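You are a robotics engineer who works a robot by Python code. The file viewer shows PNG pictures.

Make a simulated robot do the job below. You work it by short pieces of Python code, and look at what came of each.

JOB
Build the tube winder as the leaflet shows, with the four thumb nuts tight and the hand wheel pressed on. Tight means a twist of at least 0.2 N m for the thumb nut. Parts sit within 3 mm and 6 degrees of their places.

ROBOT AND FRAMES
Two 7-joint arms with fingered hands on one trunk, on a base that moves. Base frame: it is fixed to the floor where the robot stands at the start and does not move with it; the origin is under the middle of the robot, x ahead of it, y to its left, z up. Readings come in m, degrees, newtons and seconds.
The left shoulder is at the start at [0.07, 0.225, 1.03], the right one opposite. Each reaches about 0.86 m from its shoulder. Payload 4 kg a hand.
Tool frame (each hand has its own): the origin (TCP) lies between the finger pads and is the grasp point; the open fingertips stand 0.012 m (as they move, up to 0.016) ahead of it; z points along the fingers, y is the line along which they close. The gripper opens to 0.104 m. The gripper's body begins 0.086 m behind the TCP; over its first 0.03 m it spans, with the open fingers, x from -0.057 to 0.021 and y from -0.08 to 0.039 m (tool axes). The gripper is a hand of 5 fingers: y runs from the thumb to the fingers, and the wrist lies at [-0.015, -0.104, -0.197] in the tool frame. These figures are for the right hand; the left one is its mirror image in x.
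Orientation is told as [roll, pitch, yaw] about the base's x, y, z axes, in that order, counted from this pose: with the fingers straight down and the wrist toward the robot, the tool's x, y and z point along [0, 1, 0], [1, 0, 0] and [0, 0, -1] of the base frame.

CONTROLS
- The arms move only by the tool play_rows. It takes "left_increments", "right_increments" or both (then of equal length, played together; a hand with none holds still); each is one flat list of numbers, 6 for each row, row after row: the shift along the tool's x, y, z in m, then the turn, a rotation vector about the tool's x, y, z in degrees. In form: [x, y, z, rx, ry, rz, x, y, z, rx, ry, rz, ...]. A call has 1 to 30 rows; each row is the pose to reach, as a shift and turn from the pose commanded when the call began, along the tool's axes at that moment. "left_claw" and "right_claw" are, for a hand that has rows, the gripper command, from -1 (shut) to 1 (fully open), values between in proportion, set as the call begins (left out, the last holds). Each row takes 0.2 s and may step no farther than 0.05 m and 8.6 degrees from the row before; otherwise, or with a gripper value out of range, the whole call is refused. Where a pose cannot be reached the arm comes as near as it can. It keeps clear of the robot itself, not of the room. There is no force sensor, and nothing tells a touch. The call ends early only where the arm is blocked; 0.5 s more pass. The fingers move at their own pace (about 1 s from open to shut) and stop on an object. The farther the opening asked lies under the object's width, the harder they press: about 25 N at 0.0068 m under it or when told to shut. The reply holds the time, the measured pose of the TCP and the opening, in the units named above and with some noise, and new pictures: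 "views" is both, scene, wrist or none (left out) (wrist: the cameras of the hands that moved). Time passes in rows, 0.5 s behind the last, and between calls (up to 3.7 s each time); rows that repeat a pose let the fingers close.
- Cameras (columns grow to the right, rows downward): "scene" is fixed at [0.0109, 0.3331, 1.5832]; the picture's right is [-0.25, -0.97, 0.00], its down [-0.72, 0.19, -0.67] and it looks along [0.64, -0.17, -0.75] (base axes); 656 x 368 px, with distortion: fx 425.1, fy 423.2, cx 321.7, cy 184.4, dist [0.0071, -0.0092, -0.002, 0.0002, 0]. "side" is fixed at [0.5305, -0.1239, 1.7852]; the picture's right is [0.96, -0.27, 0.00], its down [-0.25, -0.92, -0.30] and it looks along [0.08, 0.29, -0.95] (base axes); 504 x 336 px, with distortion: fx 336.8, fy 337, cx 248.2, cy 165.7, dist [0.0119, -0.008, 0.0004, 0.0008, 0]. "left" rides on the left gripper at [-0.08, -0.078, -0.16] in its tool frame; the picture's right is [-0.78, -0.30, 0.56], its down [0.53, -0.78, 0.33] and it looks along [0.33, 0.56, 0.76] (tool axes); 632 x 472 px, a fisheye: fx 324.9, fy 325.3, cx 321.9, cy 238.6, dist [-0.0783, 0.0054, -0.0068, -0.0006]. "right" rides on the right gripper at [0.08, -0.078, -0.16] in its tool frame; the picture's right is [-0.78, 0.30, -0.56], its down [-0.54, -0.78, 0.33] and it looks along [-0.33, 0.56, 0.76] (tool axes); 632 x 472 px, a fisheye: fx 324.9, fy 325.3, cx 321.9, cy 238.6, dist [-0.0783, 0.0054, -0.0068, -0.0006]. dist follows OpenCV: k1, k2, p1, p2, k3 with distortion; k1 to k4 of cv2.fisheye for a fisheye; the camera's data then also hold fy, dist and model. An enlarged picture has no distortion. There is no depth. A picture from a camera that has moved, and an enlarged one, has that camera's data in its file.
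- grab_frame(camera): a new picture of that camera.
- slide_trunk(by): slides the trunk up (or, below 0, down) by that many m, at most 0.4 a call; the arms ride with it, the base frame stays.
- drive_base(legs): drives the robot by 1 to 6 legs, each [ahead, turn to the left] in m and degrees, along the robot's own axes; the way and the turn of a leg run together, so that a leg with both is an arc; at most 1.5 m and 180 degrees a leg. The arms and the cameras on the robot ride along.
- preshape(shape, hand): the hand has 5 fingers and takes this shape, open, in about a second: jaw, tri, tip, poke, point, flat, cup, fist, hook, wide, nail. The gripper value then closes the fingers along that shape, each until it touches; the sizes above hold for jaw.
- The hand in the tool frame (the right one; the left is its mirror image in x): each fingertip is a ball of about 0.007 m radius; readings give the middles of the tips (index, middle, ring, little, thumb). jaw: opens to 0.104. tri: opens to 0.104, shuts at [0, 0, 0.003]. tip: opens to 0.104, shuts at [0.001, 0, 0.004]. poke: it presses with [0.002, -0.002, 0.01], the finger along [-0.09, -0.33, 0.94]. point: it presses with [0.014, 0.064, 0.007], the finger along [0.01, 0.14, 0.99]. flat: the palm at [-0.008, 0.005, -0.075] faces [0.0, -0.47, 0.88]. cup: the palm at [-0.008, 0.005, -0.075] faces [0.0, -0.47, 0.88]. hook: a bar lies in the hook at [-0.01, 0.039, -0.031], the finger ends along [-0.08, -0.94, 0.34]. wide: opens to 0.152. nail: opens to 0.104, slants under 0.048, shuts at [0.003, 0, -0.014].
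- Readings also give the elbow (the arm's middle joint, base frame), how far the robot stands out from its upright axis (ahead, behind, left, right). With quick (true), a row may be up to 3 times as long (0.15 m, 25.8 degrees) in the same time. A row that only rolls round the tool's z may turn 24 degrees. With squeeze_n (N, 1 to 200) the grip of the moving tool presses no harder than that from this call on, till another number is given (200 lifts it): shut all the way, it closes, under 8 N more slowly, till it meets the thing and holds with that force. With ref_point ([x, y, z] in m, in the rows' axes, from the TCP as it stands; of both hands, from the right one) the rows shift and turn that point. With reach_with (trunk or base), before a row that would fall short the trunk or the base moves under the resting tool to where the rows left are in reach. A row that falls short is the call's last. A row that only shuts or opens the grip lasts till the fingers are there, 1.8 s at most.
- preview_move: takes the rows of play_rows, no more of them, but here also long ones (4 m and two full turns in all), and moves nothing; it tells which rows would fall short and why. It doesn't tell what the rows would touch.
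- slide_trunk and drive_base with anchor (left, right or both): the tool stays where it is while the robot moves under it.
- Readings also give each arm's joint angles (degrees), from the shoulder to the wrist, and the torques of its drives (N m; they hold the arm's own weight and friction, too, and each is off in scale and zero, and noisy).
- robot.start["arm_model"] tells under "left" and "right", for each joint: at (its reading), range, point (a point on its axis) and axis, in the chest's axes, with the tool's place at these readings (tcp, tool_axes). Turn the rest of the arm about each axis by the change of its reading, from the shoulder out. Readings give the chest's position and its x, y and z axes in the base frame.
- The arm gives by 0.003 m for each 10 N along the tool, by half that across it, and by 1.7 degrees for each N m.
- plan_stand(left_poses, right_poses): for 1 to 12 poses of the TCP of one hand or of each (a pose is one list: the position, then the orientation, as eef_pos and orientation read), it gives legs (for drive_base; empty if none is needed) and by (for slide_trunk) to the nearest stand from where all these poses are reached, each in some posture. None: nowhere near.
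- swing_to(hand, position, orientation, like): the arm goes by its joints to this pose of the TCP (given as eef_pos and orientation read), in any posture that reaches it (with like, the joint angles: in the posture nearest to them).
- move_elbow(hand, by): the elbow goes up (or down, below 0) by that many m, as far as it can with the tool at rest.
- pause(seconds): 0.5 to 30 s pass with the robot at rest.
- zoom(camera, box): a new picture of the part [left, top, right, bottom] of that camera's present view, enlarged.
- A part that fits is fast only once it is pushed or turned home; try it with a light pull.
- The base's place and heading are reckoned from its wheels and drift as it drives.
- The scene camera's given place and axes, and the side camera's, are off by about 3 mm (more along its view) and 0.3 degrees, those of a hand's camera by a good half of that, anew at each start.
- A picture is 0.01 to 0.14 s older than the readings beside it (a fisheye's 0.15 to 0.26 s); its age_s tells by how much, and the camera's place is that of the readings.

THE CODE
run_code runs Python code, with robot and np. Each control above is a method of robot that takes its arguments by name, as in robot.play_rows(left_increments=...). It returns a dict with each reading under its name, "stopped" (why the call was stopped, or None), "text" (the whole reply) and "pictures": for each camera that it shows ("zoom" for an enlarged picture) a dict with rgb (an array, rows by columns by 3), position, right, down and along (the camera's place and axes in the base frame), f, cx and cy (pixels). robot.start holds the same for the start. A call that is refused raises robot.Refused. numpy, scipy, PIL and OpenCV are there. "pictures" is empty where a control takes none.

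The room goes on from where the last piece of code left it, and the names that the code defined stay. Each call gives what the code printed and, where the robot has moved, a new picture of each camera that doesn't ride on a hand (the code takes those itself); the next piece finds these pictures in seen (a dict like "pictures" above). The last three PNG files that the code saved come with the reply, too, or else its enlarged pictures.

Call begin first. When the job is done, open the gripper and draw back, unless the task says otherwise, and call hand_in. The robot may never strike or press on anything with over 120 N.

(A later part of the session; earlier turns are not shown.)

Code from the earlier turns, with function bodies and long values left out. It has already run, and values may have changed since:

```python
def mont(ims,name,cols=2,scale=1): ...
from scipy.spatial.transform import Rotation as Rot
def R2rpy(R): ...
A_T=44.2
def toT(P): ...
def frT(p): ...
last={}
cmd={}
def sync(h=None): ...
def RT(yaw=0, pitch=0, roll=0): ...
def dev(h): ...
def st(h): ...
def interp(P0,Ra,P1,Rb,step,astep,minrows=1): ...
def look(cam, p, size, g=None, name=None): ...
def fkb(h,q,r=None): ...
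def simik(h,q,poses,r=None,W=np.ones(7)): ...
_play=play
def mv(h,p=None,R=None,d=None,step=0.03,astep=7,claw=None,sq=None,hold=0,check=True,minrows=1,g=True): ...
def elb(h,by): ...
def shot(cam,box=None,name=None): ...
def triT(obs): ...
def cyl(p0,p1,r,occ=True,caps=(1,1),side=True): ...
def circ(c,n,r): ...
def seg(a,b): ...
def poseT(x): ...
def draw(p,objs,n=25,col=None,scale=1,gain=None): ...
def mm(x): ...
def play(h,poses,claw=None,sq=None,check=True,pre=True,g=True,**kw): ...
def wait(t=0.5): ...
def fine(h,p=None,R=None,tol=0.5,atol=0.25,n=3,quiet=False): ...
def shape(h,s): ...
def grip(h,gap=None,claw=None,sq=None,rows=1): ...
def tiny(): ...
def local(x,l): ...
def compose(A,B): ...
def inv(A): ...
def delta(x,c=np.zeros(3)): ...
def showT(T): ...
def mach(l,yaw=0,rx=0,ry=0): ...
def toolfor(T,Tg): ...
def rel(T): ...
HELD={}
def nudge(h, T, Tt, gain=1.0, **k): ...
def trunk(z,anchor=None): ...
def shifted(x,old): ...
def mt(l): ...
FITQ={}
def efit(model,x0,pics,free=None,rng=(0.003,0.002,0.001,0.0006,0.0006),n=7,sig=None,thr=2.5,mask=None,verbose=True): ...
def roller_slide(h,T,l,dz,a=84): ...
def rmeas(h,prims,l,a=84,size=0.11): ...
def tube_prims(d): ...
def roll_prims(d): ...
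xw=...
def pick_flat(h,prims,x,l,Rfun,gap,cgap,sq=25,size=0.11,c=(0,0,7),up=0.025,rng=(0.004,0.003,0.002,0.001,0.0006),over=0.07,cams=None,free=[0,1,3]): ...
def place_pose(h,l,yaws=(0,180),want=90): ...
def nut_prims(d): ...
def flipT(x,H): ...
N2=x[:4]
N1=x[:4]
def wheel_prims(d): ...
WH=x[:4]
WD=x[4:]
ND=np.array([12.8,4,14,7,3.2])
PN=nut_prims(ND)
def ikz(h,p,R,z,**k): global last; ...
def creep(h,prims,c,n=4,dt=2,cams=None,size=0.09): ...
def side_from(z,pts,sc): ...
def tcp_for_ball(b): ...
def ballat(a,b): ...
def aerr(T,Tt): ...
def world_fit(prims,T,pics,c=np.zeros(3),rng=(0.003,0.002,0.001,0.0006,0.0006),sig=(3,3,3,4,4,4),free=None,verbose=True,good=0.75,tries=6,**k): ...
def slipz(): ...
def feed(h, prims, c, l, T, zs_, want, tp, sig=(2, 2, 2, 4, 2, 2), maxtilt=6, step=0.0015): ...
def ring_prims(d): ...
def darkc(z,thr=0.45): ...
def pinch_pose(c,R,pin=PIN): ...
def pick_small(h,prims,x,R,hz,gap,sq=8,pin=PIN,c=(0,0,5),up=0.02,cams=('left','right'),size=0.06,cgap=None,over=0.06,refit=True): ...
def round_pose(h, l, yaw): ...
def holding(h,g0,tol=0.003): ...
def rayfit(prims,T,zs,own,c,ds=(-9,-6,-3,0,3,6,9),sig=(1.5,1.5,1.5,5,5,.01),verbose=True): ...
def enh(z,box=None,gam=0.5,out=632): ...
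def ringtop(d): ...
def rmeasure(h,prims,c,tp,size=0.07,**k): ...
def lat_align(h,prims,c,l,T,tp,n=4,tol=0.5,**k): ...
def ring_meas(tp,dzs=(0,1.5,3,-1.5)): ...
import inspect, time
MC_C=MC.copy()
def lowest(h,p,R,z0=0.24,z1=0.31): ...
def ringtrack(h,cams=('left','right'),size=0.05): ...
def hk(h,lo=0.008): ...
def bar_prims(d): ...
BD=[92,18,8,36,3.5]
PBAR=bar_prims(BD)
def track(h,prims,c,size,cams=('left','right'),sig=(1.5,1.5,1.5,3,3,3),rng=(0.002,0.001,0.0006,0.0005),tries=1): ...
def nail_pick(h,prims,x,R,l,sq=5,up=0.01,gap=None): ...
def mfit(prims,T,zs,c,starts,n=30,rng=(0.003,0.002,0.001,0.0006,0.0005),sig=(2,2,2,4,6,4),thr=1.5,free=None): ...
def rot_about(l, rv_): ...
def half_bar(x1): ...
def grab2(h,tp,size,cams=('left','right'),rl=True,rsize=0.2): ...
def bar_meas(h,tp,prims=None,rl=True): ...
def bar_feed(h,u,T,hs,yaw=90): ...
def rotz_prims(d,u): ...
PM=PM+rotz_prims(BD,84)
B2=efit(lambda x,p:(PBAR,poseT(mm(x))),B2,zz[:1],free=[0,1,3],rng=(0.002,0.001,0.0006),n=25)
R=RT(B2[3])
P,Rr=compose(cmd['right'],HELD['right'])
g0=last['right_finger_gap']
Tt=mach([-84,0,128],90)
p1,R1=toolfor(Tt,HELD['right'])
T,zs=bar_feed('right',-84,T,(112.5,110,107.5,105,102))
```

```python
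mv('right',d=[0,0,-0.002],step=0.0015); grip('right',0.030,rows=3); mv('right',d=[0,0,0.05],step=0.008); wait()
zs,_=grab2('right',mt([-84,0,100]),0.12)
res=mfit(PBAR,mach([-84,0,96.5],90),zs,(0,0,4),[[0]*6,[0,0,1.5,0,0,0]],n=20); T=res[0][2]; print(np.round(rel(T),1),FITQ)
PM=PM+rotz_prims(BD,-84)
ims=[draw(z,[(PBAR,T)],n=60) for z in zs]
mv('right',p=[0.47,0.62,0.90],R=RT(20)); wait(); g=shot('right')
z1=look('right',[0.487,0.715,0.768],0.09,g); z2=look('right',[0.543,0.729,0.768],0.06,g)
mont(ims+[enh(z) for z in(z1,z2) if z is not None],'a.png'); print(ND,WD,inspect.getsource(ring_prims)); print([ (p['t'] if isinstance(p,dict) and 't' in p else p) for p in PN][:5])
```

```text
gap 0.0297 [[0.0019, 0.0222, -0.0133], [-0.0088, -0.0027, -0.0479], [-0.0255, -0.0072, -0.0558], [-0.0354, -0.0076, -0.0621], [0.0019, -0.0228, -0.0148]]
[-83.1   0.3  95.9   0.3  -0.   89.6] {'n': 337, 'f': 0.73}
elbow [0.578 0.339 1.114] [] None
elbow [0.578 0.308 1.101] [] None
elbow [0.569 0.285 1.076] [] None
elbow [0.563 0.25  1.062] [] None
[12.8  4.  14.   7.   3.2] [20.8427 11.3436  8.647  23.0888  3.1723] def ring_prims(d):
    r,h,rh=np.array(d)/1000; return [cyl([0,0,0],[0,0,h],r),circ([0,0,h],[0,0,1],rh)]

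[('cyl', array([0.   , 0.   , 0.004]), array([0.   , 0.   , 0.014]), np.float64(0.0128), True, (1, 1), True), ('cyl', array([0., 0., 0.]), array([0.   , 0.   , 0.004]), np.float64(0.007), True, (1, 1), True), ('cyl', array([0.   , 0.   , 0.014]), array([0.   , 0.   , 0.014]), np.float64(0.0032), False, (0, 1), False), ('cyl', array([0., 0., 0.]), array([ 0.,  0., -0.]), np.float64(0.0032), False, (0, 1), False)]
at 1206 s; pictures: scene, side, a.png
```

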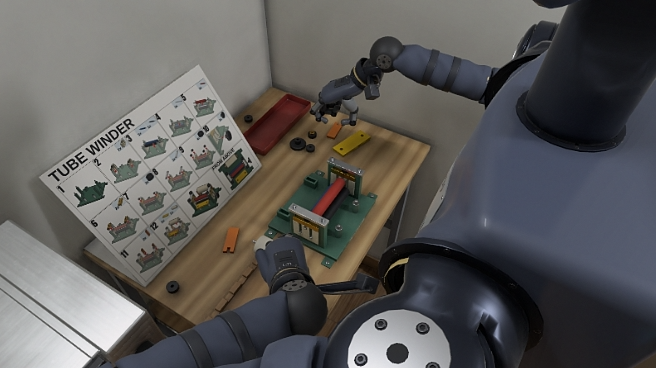

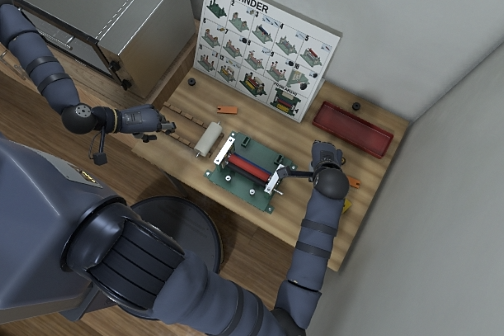

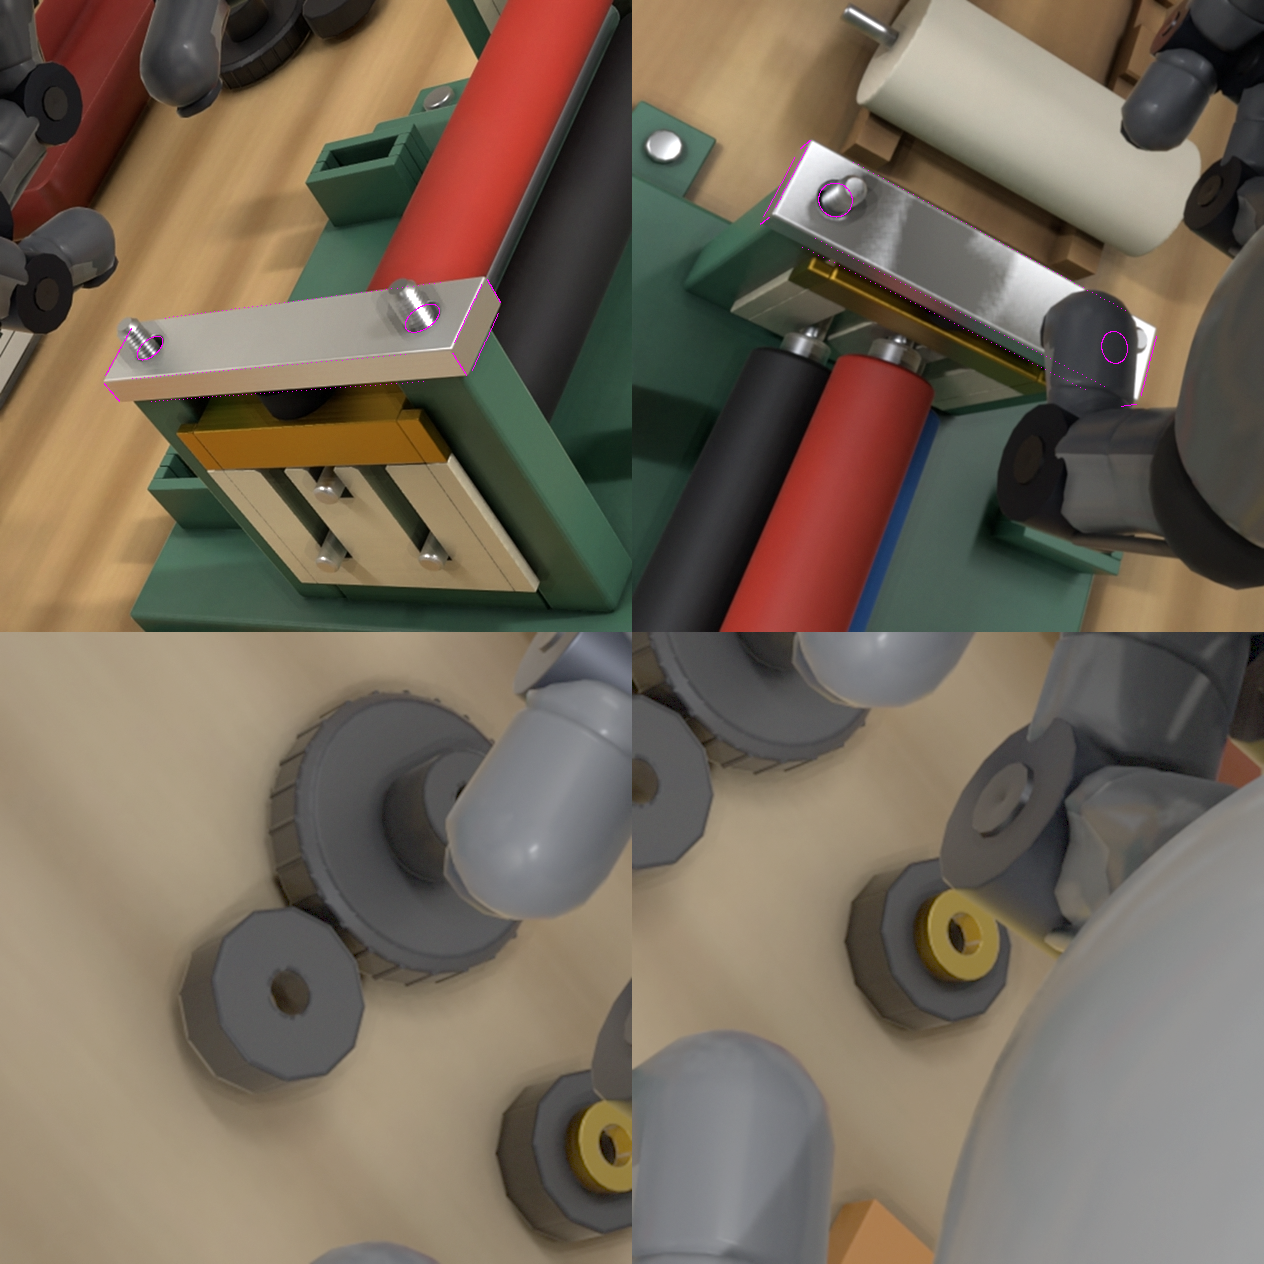

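```python
print(st('right'))
for su,sv in((84,36),(84,-36),(-84,36),(-84,-36)):
    p=frT(mt([su,sv,122]))
    ps=interp(*cmd['right'],p,RT(20),0.03,7,1); n0=len(ps)
    ys=list(range(20,100,10))+list(range(100,-101,-10))+list(range(-90,101,10))
    ps+=[(p,RT(y)) for y in ys]; o=simik('right',last['right_joint angles'],ps)[n0:]
    print(su,sv)
    for y,r in list(zip(ys,o))[8::4]: print('  ',y,np.round(r[0]),np.round(r[1],2),round(r[3],4))
tiny()
```

```text
r T=[0.47   0.6193 0.9009] o=[-0.1  0.2 20.1] dev=[-0.  -0.7  0.9] [-0.2 -0.2  0.1] gap=0.0297 q=[-3.7, 50.7, 0.4, 107.9, 56.5, -61.4, -8.8] elb=[0.57 0.22 1.07]
84 36
   100 [ 22.  50. -26.  91.  90. -88. -84.] [0.57 0.31 1.08] 0.0
   60 [  4.  56. -16. 106.  80. -62. -46.] [0.59 0.25 1.09] 0.0
   20 [ -8.  52.  -9. 120.  43. -58.   8.] [0.57 0.2  1.07] 0.0
   -20 [ -7.  33.  -9. 125.   7. -81.  43.] [0.49 0.2  1.  ] 0.0
   -60 [   1.   16.  -12.  120.  -20. -105.   66.] [0.4  0.24 0.96] 0.0
   -100 [  10.  -10.    2.  107.  -52. -113.   76.] [0.26 0.3  0.96] 0.0
   -60 [ -1.   1.  -2. 120. -32. -98.  51.] [0.32 0.23 0.95] 0.0
   -20 [ -8.  16.   1. 125.   2. -83.  25.] [0.41 0.19 0.96] 0.0
   20 [-10.  35.   3. 120.  41. -69.  -6.] [0.5  0.19 1.01] 0.0
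   60 [  1.  47.  -6. 106.  74. -72. -48.] [0.55 0.24 1.05] 0.0
   100 [ 19.  46. -20.  91.  86. -92. -84.] [0.55 0.31 1.06] 0.0
84 -36
   100 [  6.  60. -21. 106.  94. -80. -82.] [0.6  0.25 1.11] 0.0
   60 [-17.  67.  -7. 118.  83. -49. -44.] [0.62 0.19 1.15] 0.0
   20 [-29.  55.   2. 130.  40. -52.  12.] [0.58 0.14 1.1 ] 0.0001
   -20 [-23.  30.  -2. 136.   4. -79.  41.] [0.48 0.12 1.01] 0.0
   -60 [ -13.   11.   -8.  132.  -26. -102.   61.] [0.37 0.16 0.96] 0.0
   -100 [  -2.   -9.   -0.  120.  -52. -114.   75.] [0.26 0.23 0.95] 0.0
   -60 [-14.   3.  -3. 132. -31. -98.  53.] [0.33 0.16 0.95] 0.0
   -20 [-23.  22.   2. 136.   3. -79.  32.] [0.43 0.11 0.99] 0.0
   20 [-28.  46.   6. 130.  41. -58.   3.] [0.55 0.12 1.07] 0.0
   60 [-18.  65.  -5. 118.  83. -51. -44.] [0.61 0.19 1.14] 0.0
   100 [  6.  61. -21. 106.  95. -79. -82.] [0.6  0.25 1.11] 0.0
-84 36
   100 [ 29.  37. -40. 100.  78. -81. -62.] [0.5  0.36 1.05] 0.0
   60 [ 16.  39. -34. 115.  54. -67. -20.] [0.52 0.3  1.03] 0.0
   20 [  5.  29. -31. 124.  16. -76.  21.] [0.47 0.26 0.99] 0.0
   -20 [  2.  12. -32. 123. -18. -95.  48.] [0.37 0.25 0.95] 0.0
   -60 [   5.   -4.  -30.  111.  -42. -111.   71.] [0.28 0.27 0.95] 0.0
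   -100 [   9.  -24.  -12.   96.  -62. -116.   92.] [0.18 0.29 0.98] 0.0161
   -60 [   1.  -13.  -24.  111.  -50. -104.   64.] [0.23 0.24 0.96] 0.0
   -20 [ -3.   2. -25. 123. -24. -90.  37.] [0.32 0.22 0.95] 0.0
   20 [ -0.  19. -22. 124.  13. -79.  10.] [0.42 0.24 0.96] 0.0
   60 [ 11.  32. -26. 115.  51. -74. -25.] [0.48 0.29 1.  ] 0.0
   100 [ 25.  33. -35. 100.  75. -86. -63.] [0.49 0.35 1.03] 0.0
-84 -36
   100 [ 20.  44. -40. 115.  77. -77. -56.] [0.53 0.31 1.05] 0.0
   60 [  5.  45. -33. 128.  49. -64. -14.] [0.54 0.25 1.04] 0.0
   20 [ -8.  31. -29. 135.   9. -76.  22.] [0.47 0.19 0.99] 0.0
   -20 [-12.  10. -32. 133. -27. -93.  45.] [0.36 0.17 0.95] 0.0
   -60 [ -10.   -8.  -31.  122.  -52. -107.   67.] [0.26 0.18 0.95] 0.0
   -100 [  -5.  -24.  -18.  109.  -66. -116.   91.] [0.18 0.22 0.98] 0.0172
   -60 [ -12.  -11.  -30.  122.  -55. -104.   65.] [0.24 0.17 0.96] 0.0
   -20 [-14.   6. -30. 133. -29. -91.  41.] [0.34 0.15 0.95] 0.0
   20 [-10.  27. -26. 135.   9. -77.  17.] [0.45 0.18 0.98] 0.0
   60 [  3.  43. -30. 128.  48. -66. -16.] [0.53 0.24 1.03] 0.0
   100 [ 20.  44. -40. 115.  77. -77. -56.] [0.53 0.31 1.05] 0.0
at 1206 s; pictures: a.png
```

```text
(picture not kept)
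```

```python
mv('left',p=[0.13,0.50,0.91],R=RT(-45,-12)); elb('left',0.05)
trunk(1.20,'both'); sync()
shape('right','tri'); grip('right',0.038)
N1=shifted(N1,MC_C); N2=shifted(N2,MC_C); WH=shifted(WH,MC_C); xw[:4]=shifted(xw[:4],MC_C)
mv('right',p=local(N1,[0,0,90]),R=RT(60,-3)); mv('right',p=local(N1,[0,0,45]),R=RT(95,-3),step=0.015); wait()
zz=[look(k,local(N1,[0,0,8]),0.07) for k in('right','left')]
def nut_prims(ph=0,r=13.0):
    a=np.radians(ph+30*np.arange(13)); V_=np.c_[np.cos(a),np.sin(a)]*r/1000
    pr=[cyl([0,0,0.004],[0,0,0.014],r*0.966/1000,caps=(0,0),side=False),cyl([0,0,0],[0,0,0.004],0.007),circ([0,0,0.014],[0,0,1],0.0032),circ([0,0,0],[0,0,1],0.0032)]
    for k in range(12):
        pr+=[seg([*V_[k],z],[*V_[k+1],z]) for z in(0.004,0.014)]+[seg([*V_[k],0.004],[*V_[k],0.014])]
    return pr
best=None
for ph in(0,7.5,15,22.5):
    x=efit(lambda x,p:(nut_prims(0,x[4]),poseT(mm(x[:4]))),np.r_[N1[:3],ph,13],zz,free=[0,1,3,4],rng=(0.002,0.001,0.0006),n=4,thr=1.2,sig=[2,2,1,8,1])
    if best is None or FITQ['n']>best[0]: best=(FITQ['n'],x)
x=best[1]; mont([draw(z,[(nut_prims(0,x[4]),poseT(mm(x[:4])))],n=8,gain=2.5) for z in zz],'a.png'); print(st('right'))
```

```text
elbow [-0.221  0.546  1.229] [] None
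trunk 1.2007 [] None
tri 0.0984 [[0.0083, 0.0585, 0.0025], [-0.0088, 0.0537, 0.004], [-0.0247, -0.0064, -0.0549], [-0.0354, -0.0076, -0.0621], [0.0015, -0.0579, 0.0011]] []
elbow [0.568 0.241 0.989] [] None
gap 0.0387 [[0.0087, 0.026, 0.0046], [-0.0083, 0.0266, 0.004], [-0.0247, -0.0064, -0.0549], [-0.0354, -0.0076, -0.0621], [0.0003, -0.0276, 0.0027]]
fit [488.12 700.85 759.6   -0.75  12.79] n 186 inl 0.74
fit [488.01 701.21 759.6    8.65  12.93] n 185 inl 0.76
fit [488.11 701.08 759.6   12.24  12.9 ] n 201 inl 0.77
fit [488.04 701.21 759.6   13.51  13.01] n 200 inl 0.7
r T=[0.4866 0.701  0.8033] o=[ 0.  -3.3 94.8] dev=[-0.4 -0.2 -1.3] [-0.   0.3 -0.2] gap=0.0383 q=[48.8, 35.7, -23.6, 39.4, 78.8, -99.6, -108.7] elb=[0.51 0.43 1.03]
at 1222 s; pictures: scene, side, a.png
```

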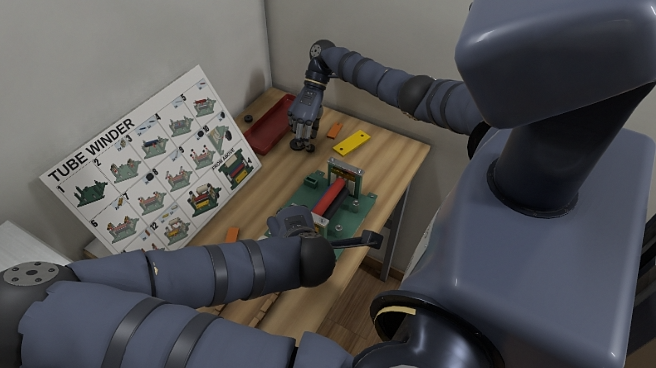

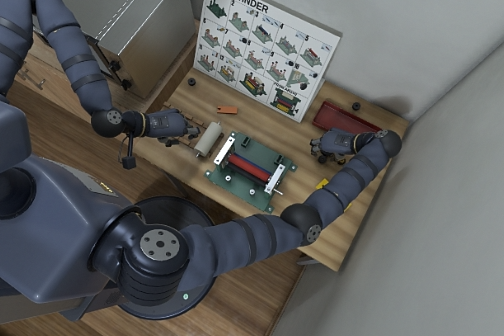

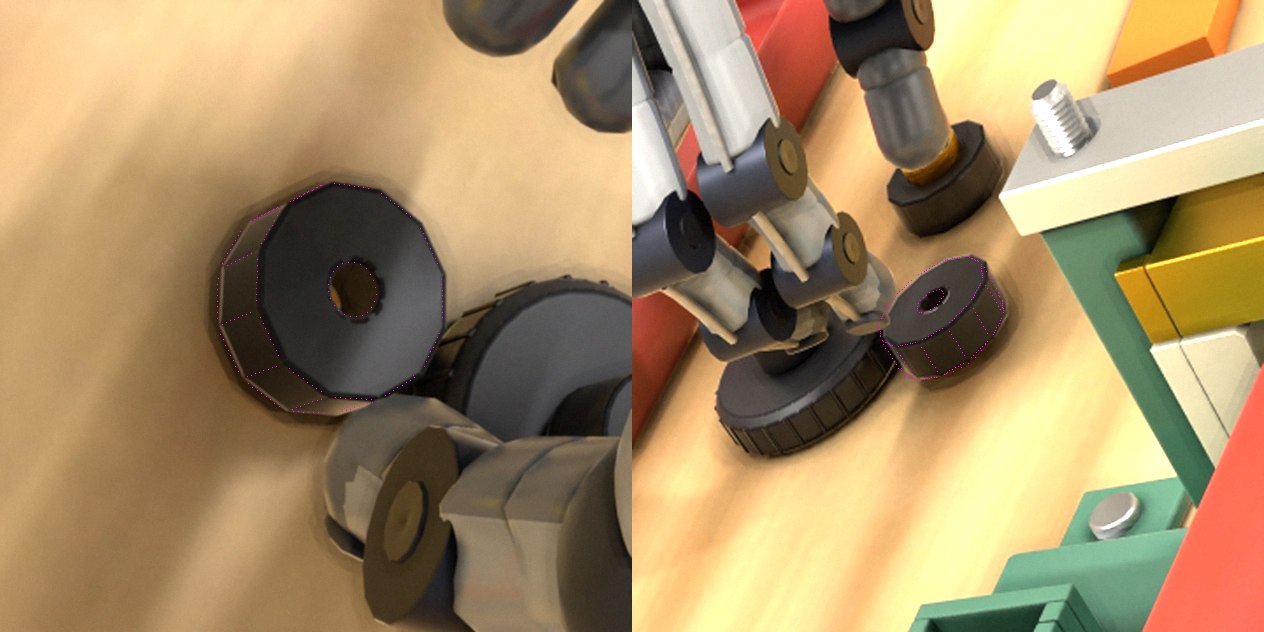

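```python
PN=nut_prims(0,13.0); N1=x[:4].copy()
def nut_meas(h,tp,rl=True,size=0.06,cams=('left','right'),starts=None,yawfree=True):
    zs,tool=grab2(h,tp,size,cams=cams,rl=rl,rsize=0.18)
    res=mfit(PN,compose(tool,HELD[h]),zs,(0,0,9),starts or [[0]*6,[0,0,0,0,0,10],[0,0,0,0,0,-10]],n=4,rng=(0.002,0.001,0.0006,0.0005),sig=(1.5,1.5,1.5,4,4,8),thr=1.2)
    T=res[0][2]; HELD[h]=compose(inv(tool),T); r=rel(T)
    print(np.round(r[:3],1),'tilt',np.round(toT(T[1][:,2])[:2]*57.3,1),'ph',round(r[5],1),FITQ,np.round(HELD[h][0]*1000,1),last[h+'_finger_gap']); return T,zs
def nshow(zs,T,name='a.png',scale=1): mont([draw(z,[(PN,T)],n=8,gain=2) for z in zs],name,scale=scale)
def nut_pick(h,x,yaw,sq=15,hz=13.6,up=0.02,pitch=-3):
    R=RT(yaw,pitch); p=local(x,[0,0,hz])
    mv(h,p=p+[0,0,0.016],R=R,step=0.012); fine(h,p+[0,0,0.016],R,n=3,tol=0.7,atol=0.5)
    mv(h,p=p,step=0.004); wait(); a=shot(h); e=(toT(a['tool'][0])-p)*1000; print('down',np.round(e,1))
    if e[2]>1.2:
        mv(h,d=[0,0,-e[2]/1000*0.7]); wait(); a=shot(h); print('down',np.round((toT(a['tool'][0])-p)*1000,1))
    grip(h,claw=-1,sq=sq,rows=3); mv(h,d=[0,0,up],step=0.005); wait()
    HELD[h]=compose(inv(a['tool']),poseT(mm(x)))
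    P,Rr=compose(cmd[h],HELD[h]); return nut_meas(h,toT(P)+[0,0,0.009],rl=False)
T,zs=nut_pick('right',N1,90); nshow(zs,T); print(last['right_fingertips'])
```

```text
fine r [0.4881 0.7011 0.7892] [-0.2 -0.1  1.2] [-0.18 -0.14 -0.02]
down [0.2 0.7 1.1]
gap 0.019 [[0.0078, 0.0162, 0.0032], [-0.0098, 0.0153, 0.0023], [-0.0242, -0.0071, -0.062], [-0.0358, -0.0071, -0.0681], [0.0, -0.0156, 0.0018]]
[177.5 156.8  19.2] tilt [-2.4  1.4] ph 7.1 {'n': 110, 'f': 0.79} [ 0.5 -0.4 14.7] 0.0188
[[0.0078, 0.0162, 0.0032], [-0.0098, 0.0153, 0.0023], [-0.0252, -0.0046, -0.0651], [-0.0367, -0.005, -0.0709], [0.0, -0.0161, 0.0034]]
at 1233 s; pictures: scene, side, a.png
```

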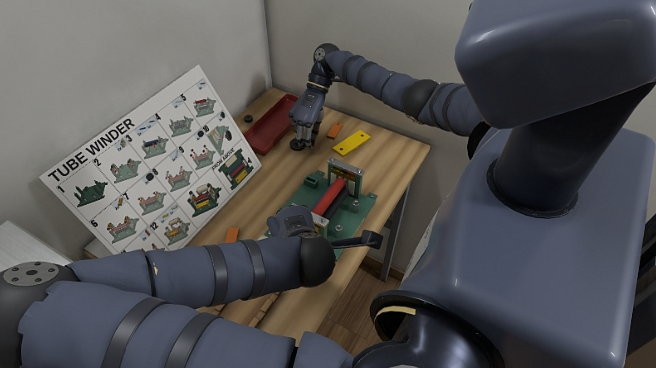

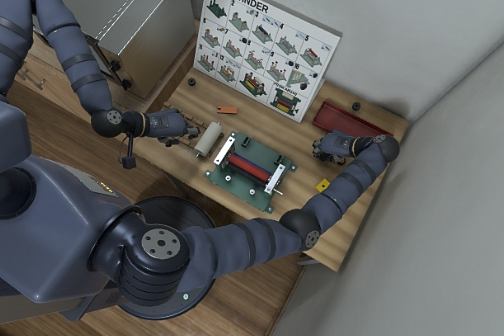

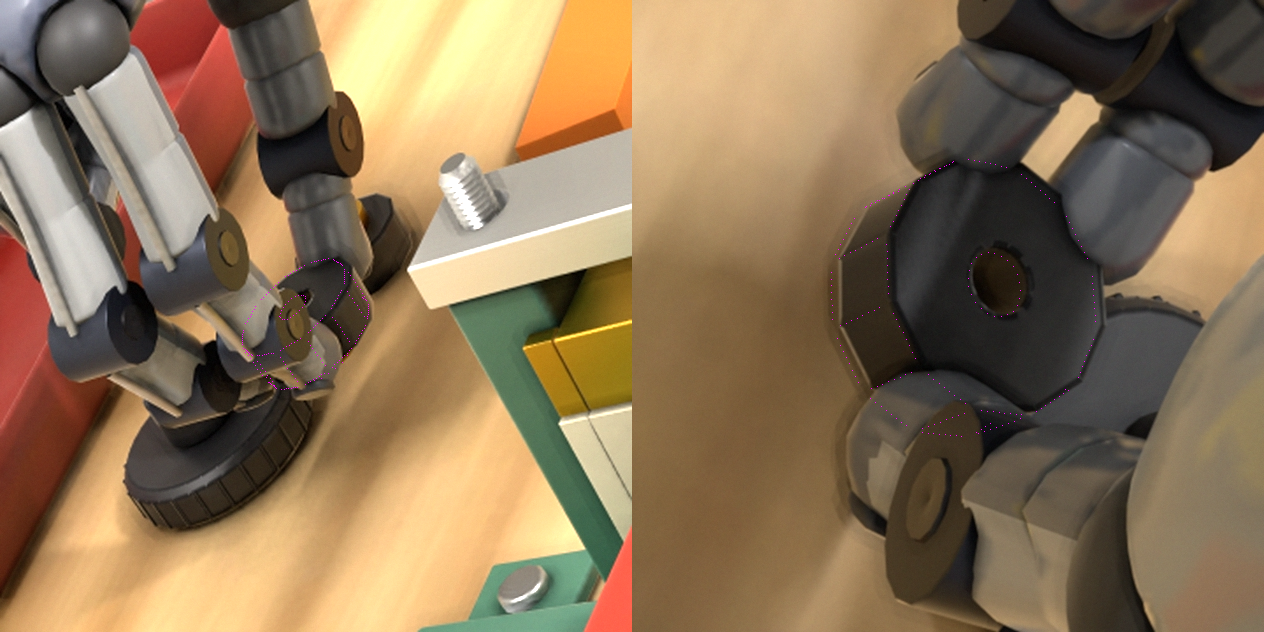

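```python
g0=last['right_finger_gap']
mv('right',d=[-0.01,-0.02,0.08],step=0.012); holding('right',g0)
def upright(h,l,yaw):
    # tool pose that puts the held part upright at machine point l with about this tool yaw
    return toolfor(round_pose(h,l,yaw),HELD[h])
p1,R1=upright('right',[84,36,135],75)
mv('right',p=[0.44,0.64,p1[2]],R=RT(80,-3),step=0.015); mv('right',p=p1,R=R1,step=0.015); holding('right',g0)
trunk(1.27,'both'); sync(); print(st('right'))
mv('left',p=[0.19,0.50,0.93],R=RT(-45,-12))
T,zs=nut_meas('right',mt([84,36,138]),size=0.07); nshow(zs,T)
```

```text
trunk 1.27 [] None
r T=[0.3962 0.5803 0.9105] o=[-0.9 -5.2 75.2] dev=[0. 0. 0.] [0. 0. 0.] gap=0.0194 q=[5.4, 46.1, -2.1, 102.6, 85.1, -83.2, -64.0] elb=[0.55 0.26 1.04]
[ 83.5  35.7 136.3] tilt [ 1.2 -0.5] ph -12.2 {'n': 135, 'f': 0.92} [ 0.7  0.4 14.7] 0.0194
at 1243 s; pictures: scene, side, a.png
```

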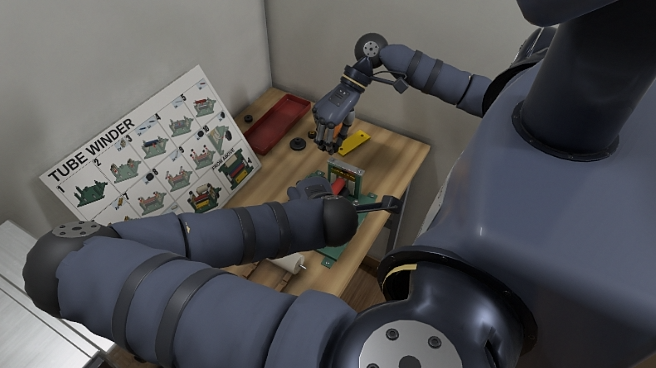

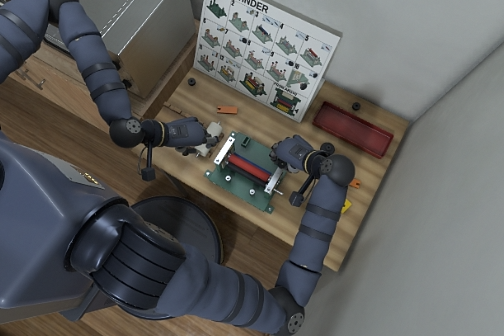

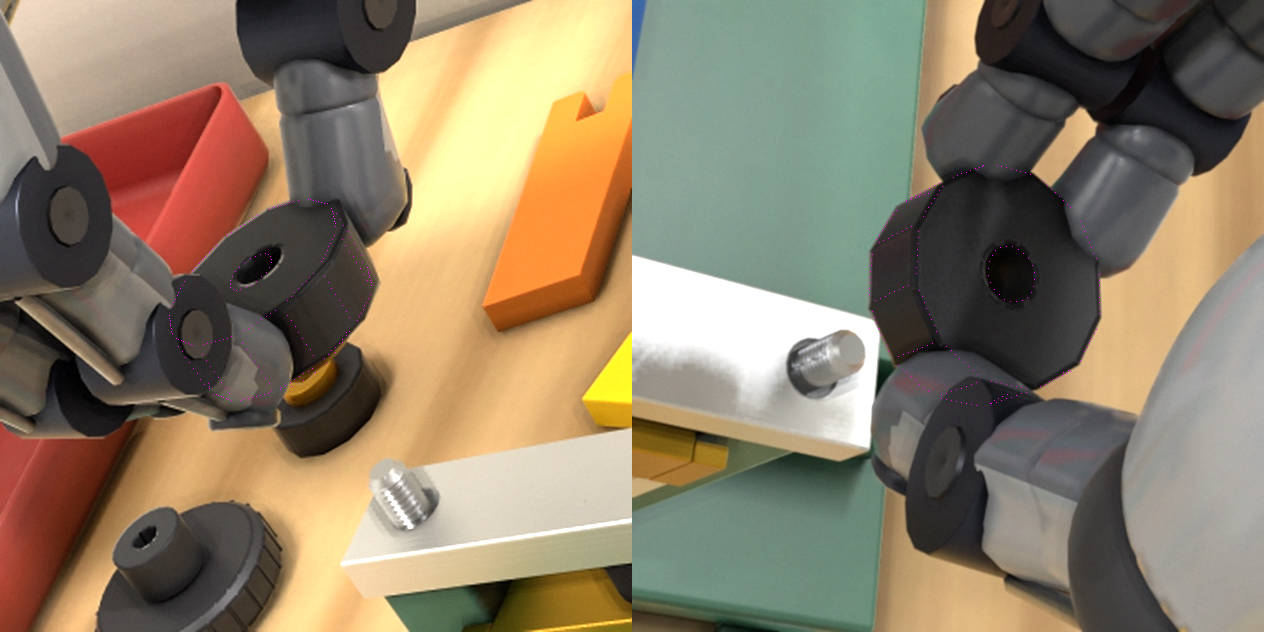

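```python
X,e=triT([(zs[0],388,470),(zs[1],847-632,349)]); print((X-mt([0,0,0]))*1000,e)
def nut_align(h,l,T,n=4,tol=0.45):
    for i in range(n):
        r=rel(T); nudge(h,T,mach(l,r[5]),step=0.004)
        T,zs=nut_meas(h,mt([l[0],l[1],l[2]+6]),size=0.06); e=rel(T)[:3]-l
        if np.abs(e[:2]).max()<tol and np.abs(toT(T[1][:,2])[:2]*57.3).max()<1.5: break
    return T,zs
T,zs=nut_align('right',np.array([84,36,115.]),T); nshow(zs,T); print(st('right'))
```

```text
[ 83.8097  35.6035 112.7   ] [0.5, 0.5]
[ 83.9  34.9 114.1] tilt [0.7 0. ] ph -8.3 {'n': 138, 'f': 0.95} [ 0.9 -0.  14.5] 0.0194
[ 83.9  36.9 115.7] tilt [1.2 0.1] ph -4.5 {'n': 138, 'f': 0.91} [ 0.6 -0.2 14.3] 0.0194
[ 84.4  36.3 114.7] tilt [-0.6 -1.3] ph -7.2 {'n': 134, 'f': 0.93} [ 0.4 -0.1 14.4] 0.0185
r T=[0.3957 0.581  0.8891] o=[-1.2 -1.9 75.1] dev=[-0.4  0.1 -0.3] [-0.1 -0.1 -0.1] gap=0.0185 q=[5.8, 45.6, -4.9, 102.1, 81.1, -82.0, -63.9] elb=[0.55 0.26 1.04]
at 1247 s; pictures: scene, side, a.png
```

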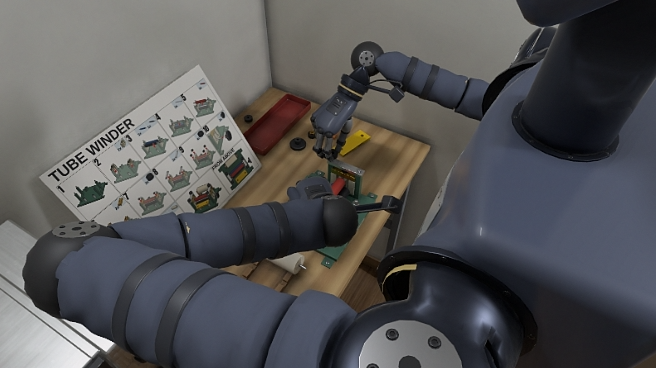

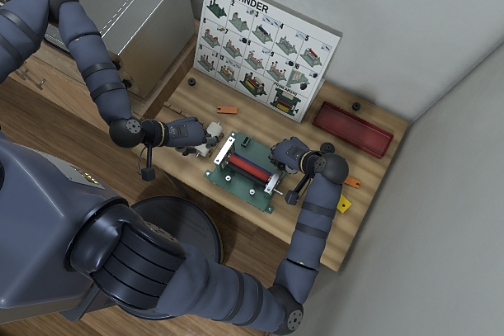

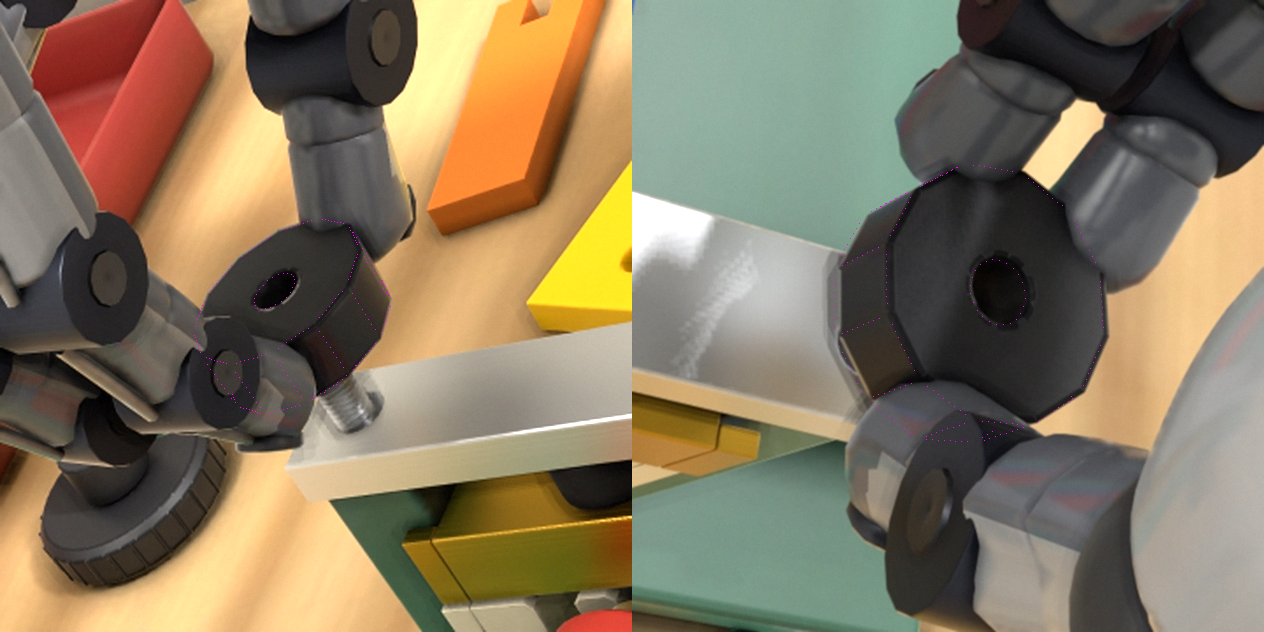

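```python
def tq(h): return np.array(last[h+'_joint torques'])
S=np.array([84,36.]); print(tq('right'))
for i in range(5):
    e=rel(T)[:2]-S; lat=np.clip(-e,-1,1)*0.6
    mv('right',d=np.r_[lat,-1.5]/1000); T,zs=nut_meas('right',mt([84,36,119])); print('   cmd z',round((cmd['right'][0][2]-mt([0,0,0])[2])*1000,1),'dev',np.round(dev('right')[0],1),tq('right'))
    zc=(cmd['right'][0][2]-mt([0,0,0])[2])*1000-14.4
    if rel(T)[2]-zc>2.2: break
nshow(zs,T)
```

```text
[8.37 9.15 5.02 4.36 0.73 0.22 0.03]
[ 84.3  36.6 113.6] tilt [-0.8 -1.7] ph -7.6 {'n': 129, 'f': 0.89} [ 0.2  0.1 14.3] 0.0185
   cmd z 127.9 dev [-0.3  0.8  0.2] [7.84 9.66 5.05 4.41 0.71 0.22 0.04]
[ 84.1  36.  113.1] tilt [-0.  -3.1] ph -7.8 {'n': 138, 'f': 0.94} [-0.2  0.3 14.2] 0.0185
   cmd z 126.4 dev [-1.4  0.6 -0.1] [8.26 9.32 4.94 4.36 0.72 0.22 0.04]
[ 84.1  36.1 110.9] tilt [-0.8 -1.9] ph -5.7 {'n': 135, 'f': 0.91} [ 0.1  0.  14.2] 0.0179
   cmd z 124.9 dev [-0.1 -0.1 -0.1] [7.77 9.68 4.98 4.35 0.63 0.08 0.05]
[ 84.1  36.1 109.3] tilt [-1.2 -1.7] ph -5.1 {'n': 141, 'f': 0.96} [ 0.1  0.1 14.3] 0.0179
   cmd z 123.4 dev [-0.8  0.6 -0.1] [ 6.88 10.49  4.8   4.07  0.52 -0.36  0.1 ]
[ 83.8  36.3 107.9] tilt [0.  0.3] ph -7.4 {'n': 144, 'f': 0.96} [ 0.6  0.5 14.4] 0.0178
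   cmd z 121.9 dev [-0.6  0.8  0. ] [ 6.66 10.51  4.81  3.97  0.49 -0.61  0.1 ]
at 1253 s; pictures: scene, side, a.png
```

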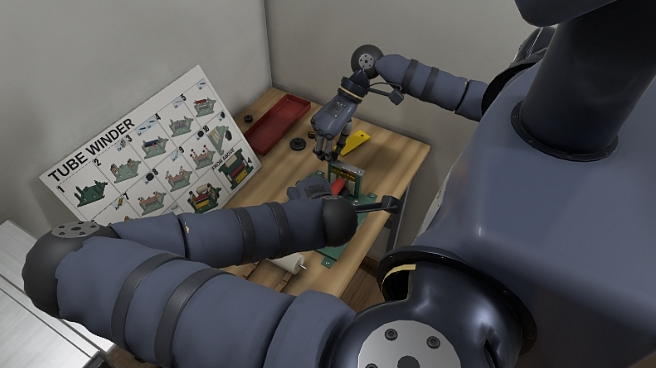

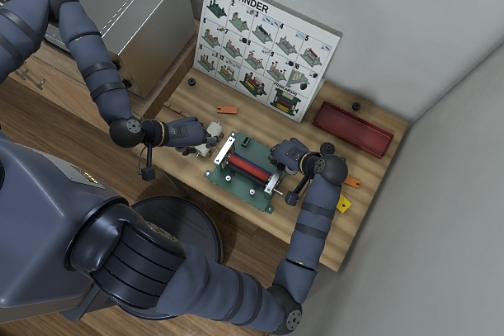

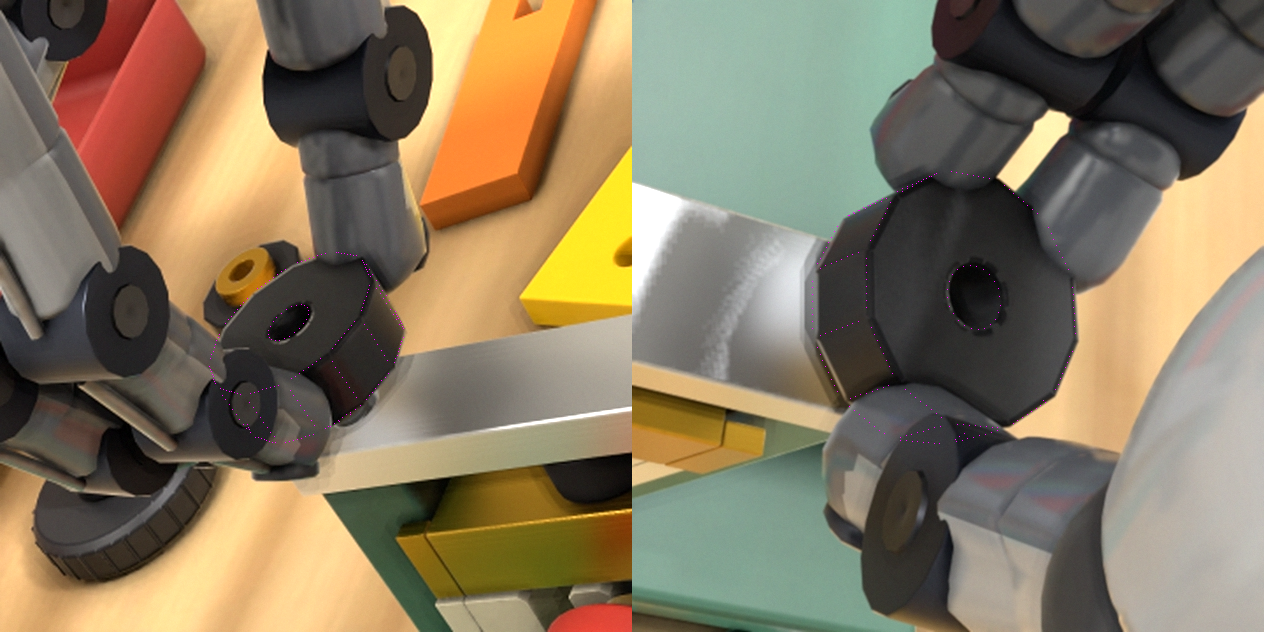

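```python
def jac(h):
    p,Rq,pts,axs=fkb(h,np.array(last[h+'_joint angles'],float)); return np.vstack([np.cross(axs,p-pts).T,axs.T])
J=jac('right'); print(np.round(np.array([toT(c) for c in J[:3].T]),3)); print(np.round(np.array([toT(c) for c in J[3:].T]),2))
for i in range(3):
    mv('right',d=[0,0,-0.001]); T,zs=nut_meas('right',mt([84,36,114])); print('   cmd z',round((cmd['right'][0][2]-mt([0,0,0])[2])*1000,1),'dev',np.round(dev('right')[0],1),tq('right'))
    zc=(cmd['right'][0][2]-mt([0,0,0])[2])*1000-14.4
    if rel(T)[2]-zc>1.8: break
nshow(zs,T)
```

```text
[[ 0.009  0.385  0.362]
 [ 0.417 -0.017  0.074]
 [ 0.233  0.217  0.252]
 [-0.232  0.001  0.228]
 [-0.191 -0.053  0.103]
 [-0.037  0.215  0.041]
 [-0.02  -0.031  0.009]]
[[ 1.   -0.02  0.  ]
 [-0.02 -1.   -0.09]
 [ 0.71  0.05 -0.7 ]
 [ 0.7   0.    0.71]
 [-0.18  0.97  0.17]
 [ 0.79  0.24 -0.56]
 [-0.6   0.18 -0.78]]
[ 83.7  36.1 108. ] tilt [0.5 0.3] ph -7.4 {'n': 139, 'f': 0.94} [ 0.2  0.2 14. ] 0.0188
   cmd z 120.9 dev [-0.1 -0.3  1.4] [ 6.44 10.24  4.16  3.8   0.46 -0.51  0.12]
[ 83.6  36.5 107.7] tilt [0.5 0.1] ph -8.4 {'n': 141, 'f': 0.92} [-0.1  0.5 14.3] 0.0188
   cmd z 119.9 dev [ 0.  -0.3  2.3] [ 6.25 10.23  4.16  3.6   0.31 -0.49  0.1 ]
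at 1255 s; pictures: scene, side, a.png
```

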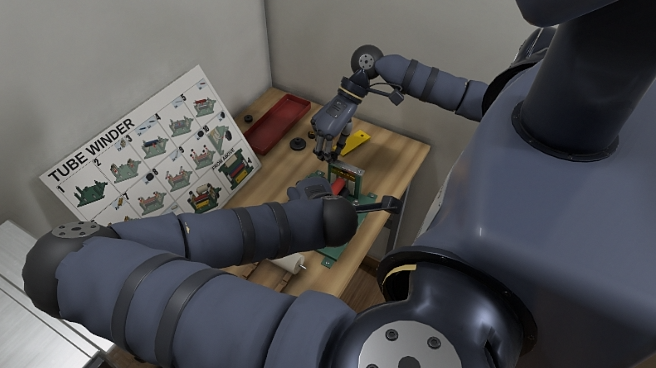

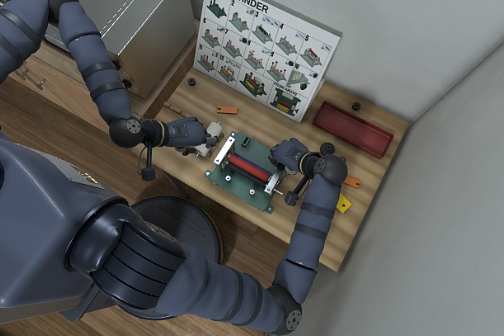

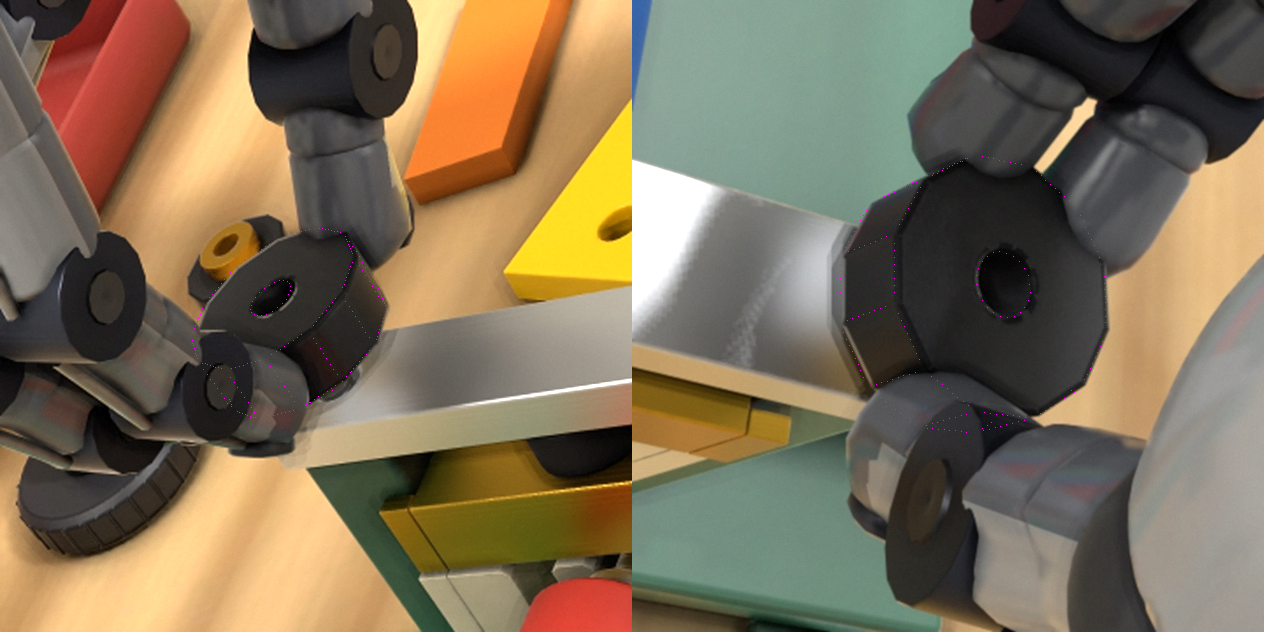

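```python
def yaw_of(h): return (R2rpy(cmd[h][1])[2]-A_T+180)%360-180
def spin_poses(h,C,ang,dz=0,astep=8):
    P0,R0=cmd[h]; n=int(np.ceil(abs(ang)/astep)); out=[]
    for k in range(1,n+1):
        Q=Rot.from_rotvec([0,0,np.radians(ang*k/n)]).as_matrix(); out.append((C+Q@(P0-C)+[0,0,dz*k/n],Q@R0))
    return out
mv('left',p=[0.15,0.48,0.93],R=RT(-45,-12))
mv('right',d=[0,0,0.0007])
for k in range(3):
    C=compose(cmd['right'],HELD['right'])[0]
    _play('right',spin_poses('right',C,-40,-0.0001)); T,zs=nut_meas('right',mt([84,36,114])); print('   yaw',round(yaw_of('right')),'dev',np.round(dev('right')[0],1),np.round(dev('right')[1],1),tq('right'),np.round(toT(last['right_elbow']),2))
nshow(zs,T)
```

```text
[ 84.3  36.7 107.5] tilt [0.3 1.2] ph -48.2 {'n': 149, 'f': 0.93} [ 0.1  0.3 14. ] 0.0189
   yaw 35 dev [ 0.3 -0.2  1.7] [ 0.2 -0.2 -0.2] [4.49 8.09 3.13 5.24 0.76 0.25 0.11] [0.52 0.2  1.01]
[ 83.3  35.7 108.3] tilt [0.5 1. ] ph -90.9 {'n': 119, 'f': 0.82} [ 1.  -0.2 12.2] 0.0191
   yaw -5 dev [0.6 0.1 0.3] [ 0.3  0.2 -0.3] [3.32 4.29 1.22 5.9  0.4  0.15 0.1 ] [0.43 0.18 0.97]
[ 82.5  35.3 108.3] tilt [1.9 0.2] ph -128.4 {'n': 127, 'f': 0.86} [ 2.1 -0.9 11.5] 0.0199
   yaw -45 dev [0.5 0.2 0.1] [ 0.4 -0.1 -0.1] [4.8  1.54 0.   5.27 0.25 0.19 0.07] [0.38 0.21 0.95]
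at 1262 s; pictures: scene, side, a.png
```

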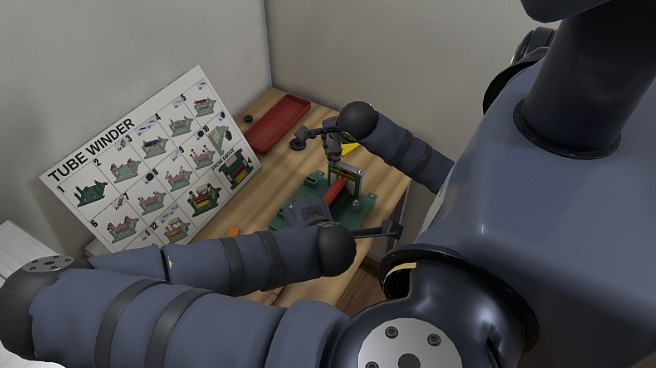

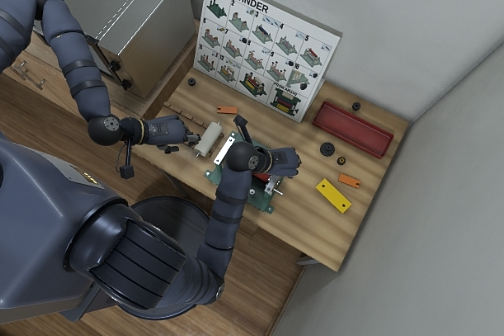

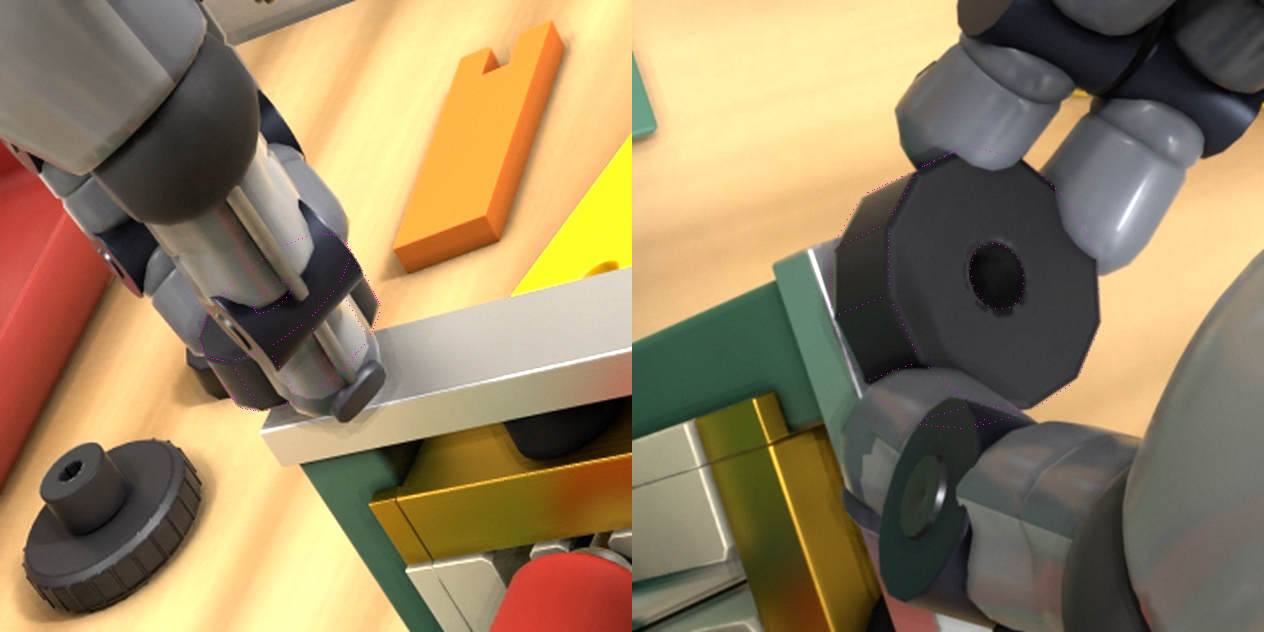

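```python
def nut_free(l,T=None,cams=('left','right'),h='right'):
    zs,_=grab2(h,mt([l[0],l[1],l[2]+7]),0.06,cams=cams,rsize=0.18)
    res=mfit(PN,mach(l,0),zs,(0,0,9),[[0,0,dz,0,0,a] for a in(0,10,20) for dz in(0,-1.5)],n=4,rng=(0.002,0.001,0.0006,0.0005),sig=(.7,.7,1.5,1.5,1.5,8),thr=1.2)
    T=res[0][2]; r=rel(T); print('nut',np.round(r[:3],1),'tilt',np.round(toT(T[1][:,2])[:2]*57.3,1),'ph',round(r[5]%30,1),FITQ); return T,zs
t0=time.time()
grip('right',0.037,rows=2)
C=mach([84,36,0])[0]; ztool=toT(cmd['right'][0])[2]
mv('right',p=[*toT(C)[:2],ztool+0.001],R=RT(yaw_of('right'),-3))
play('right',spin_poses('right',C,120)); print(st('right'))
T,zs=nut_free([84,36,107.5]); nshow(zs,T); print(time.time()-t0)
```

```text
gap 0.0375 [[0.0087, 0.0246, 0.0039], [-0.0085, 0.0261, 0.0038], [-0.0261, -0.0073, -0.0555], [-0.0363, -0.0093, -0.0621], [0.0002, -0.0258, 0.0038]]
elbow [0.564 0.206 1.058] [] None
r T=[0.3948 0.5809 0.8805] o=[-0.4 -2.9 75.2] dev=[ 0.6  0.7 -0.8] [ 0.4 -0.2 -0. ] gap=0.0375 q=[7.3, 51.7, -12.7, 100.3, 87.4, -74.3, -64.6] elb=[0.57 0.26 1.07]
nut [ 83.6  36.4 107.8] tilt [ 0.6 -0.1] ph 26.4 {'n': 158, 'f': 0.92}
26.471539974212646
at 1271 s; pictures: scene, side, a.png
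```

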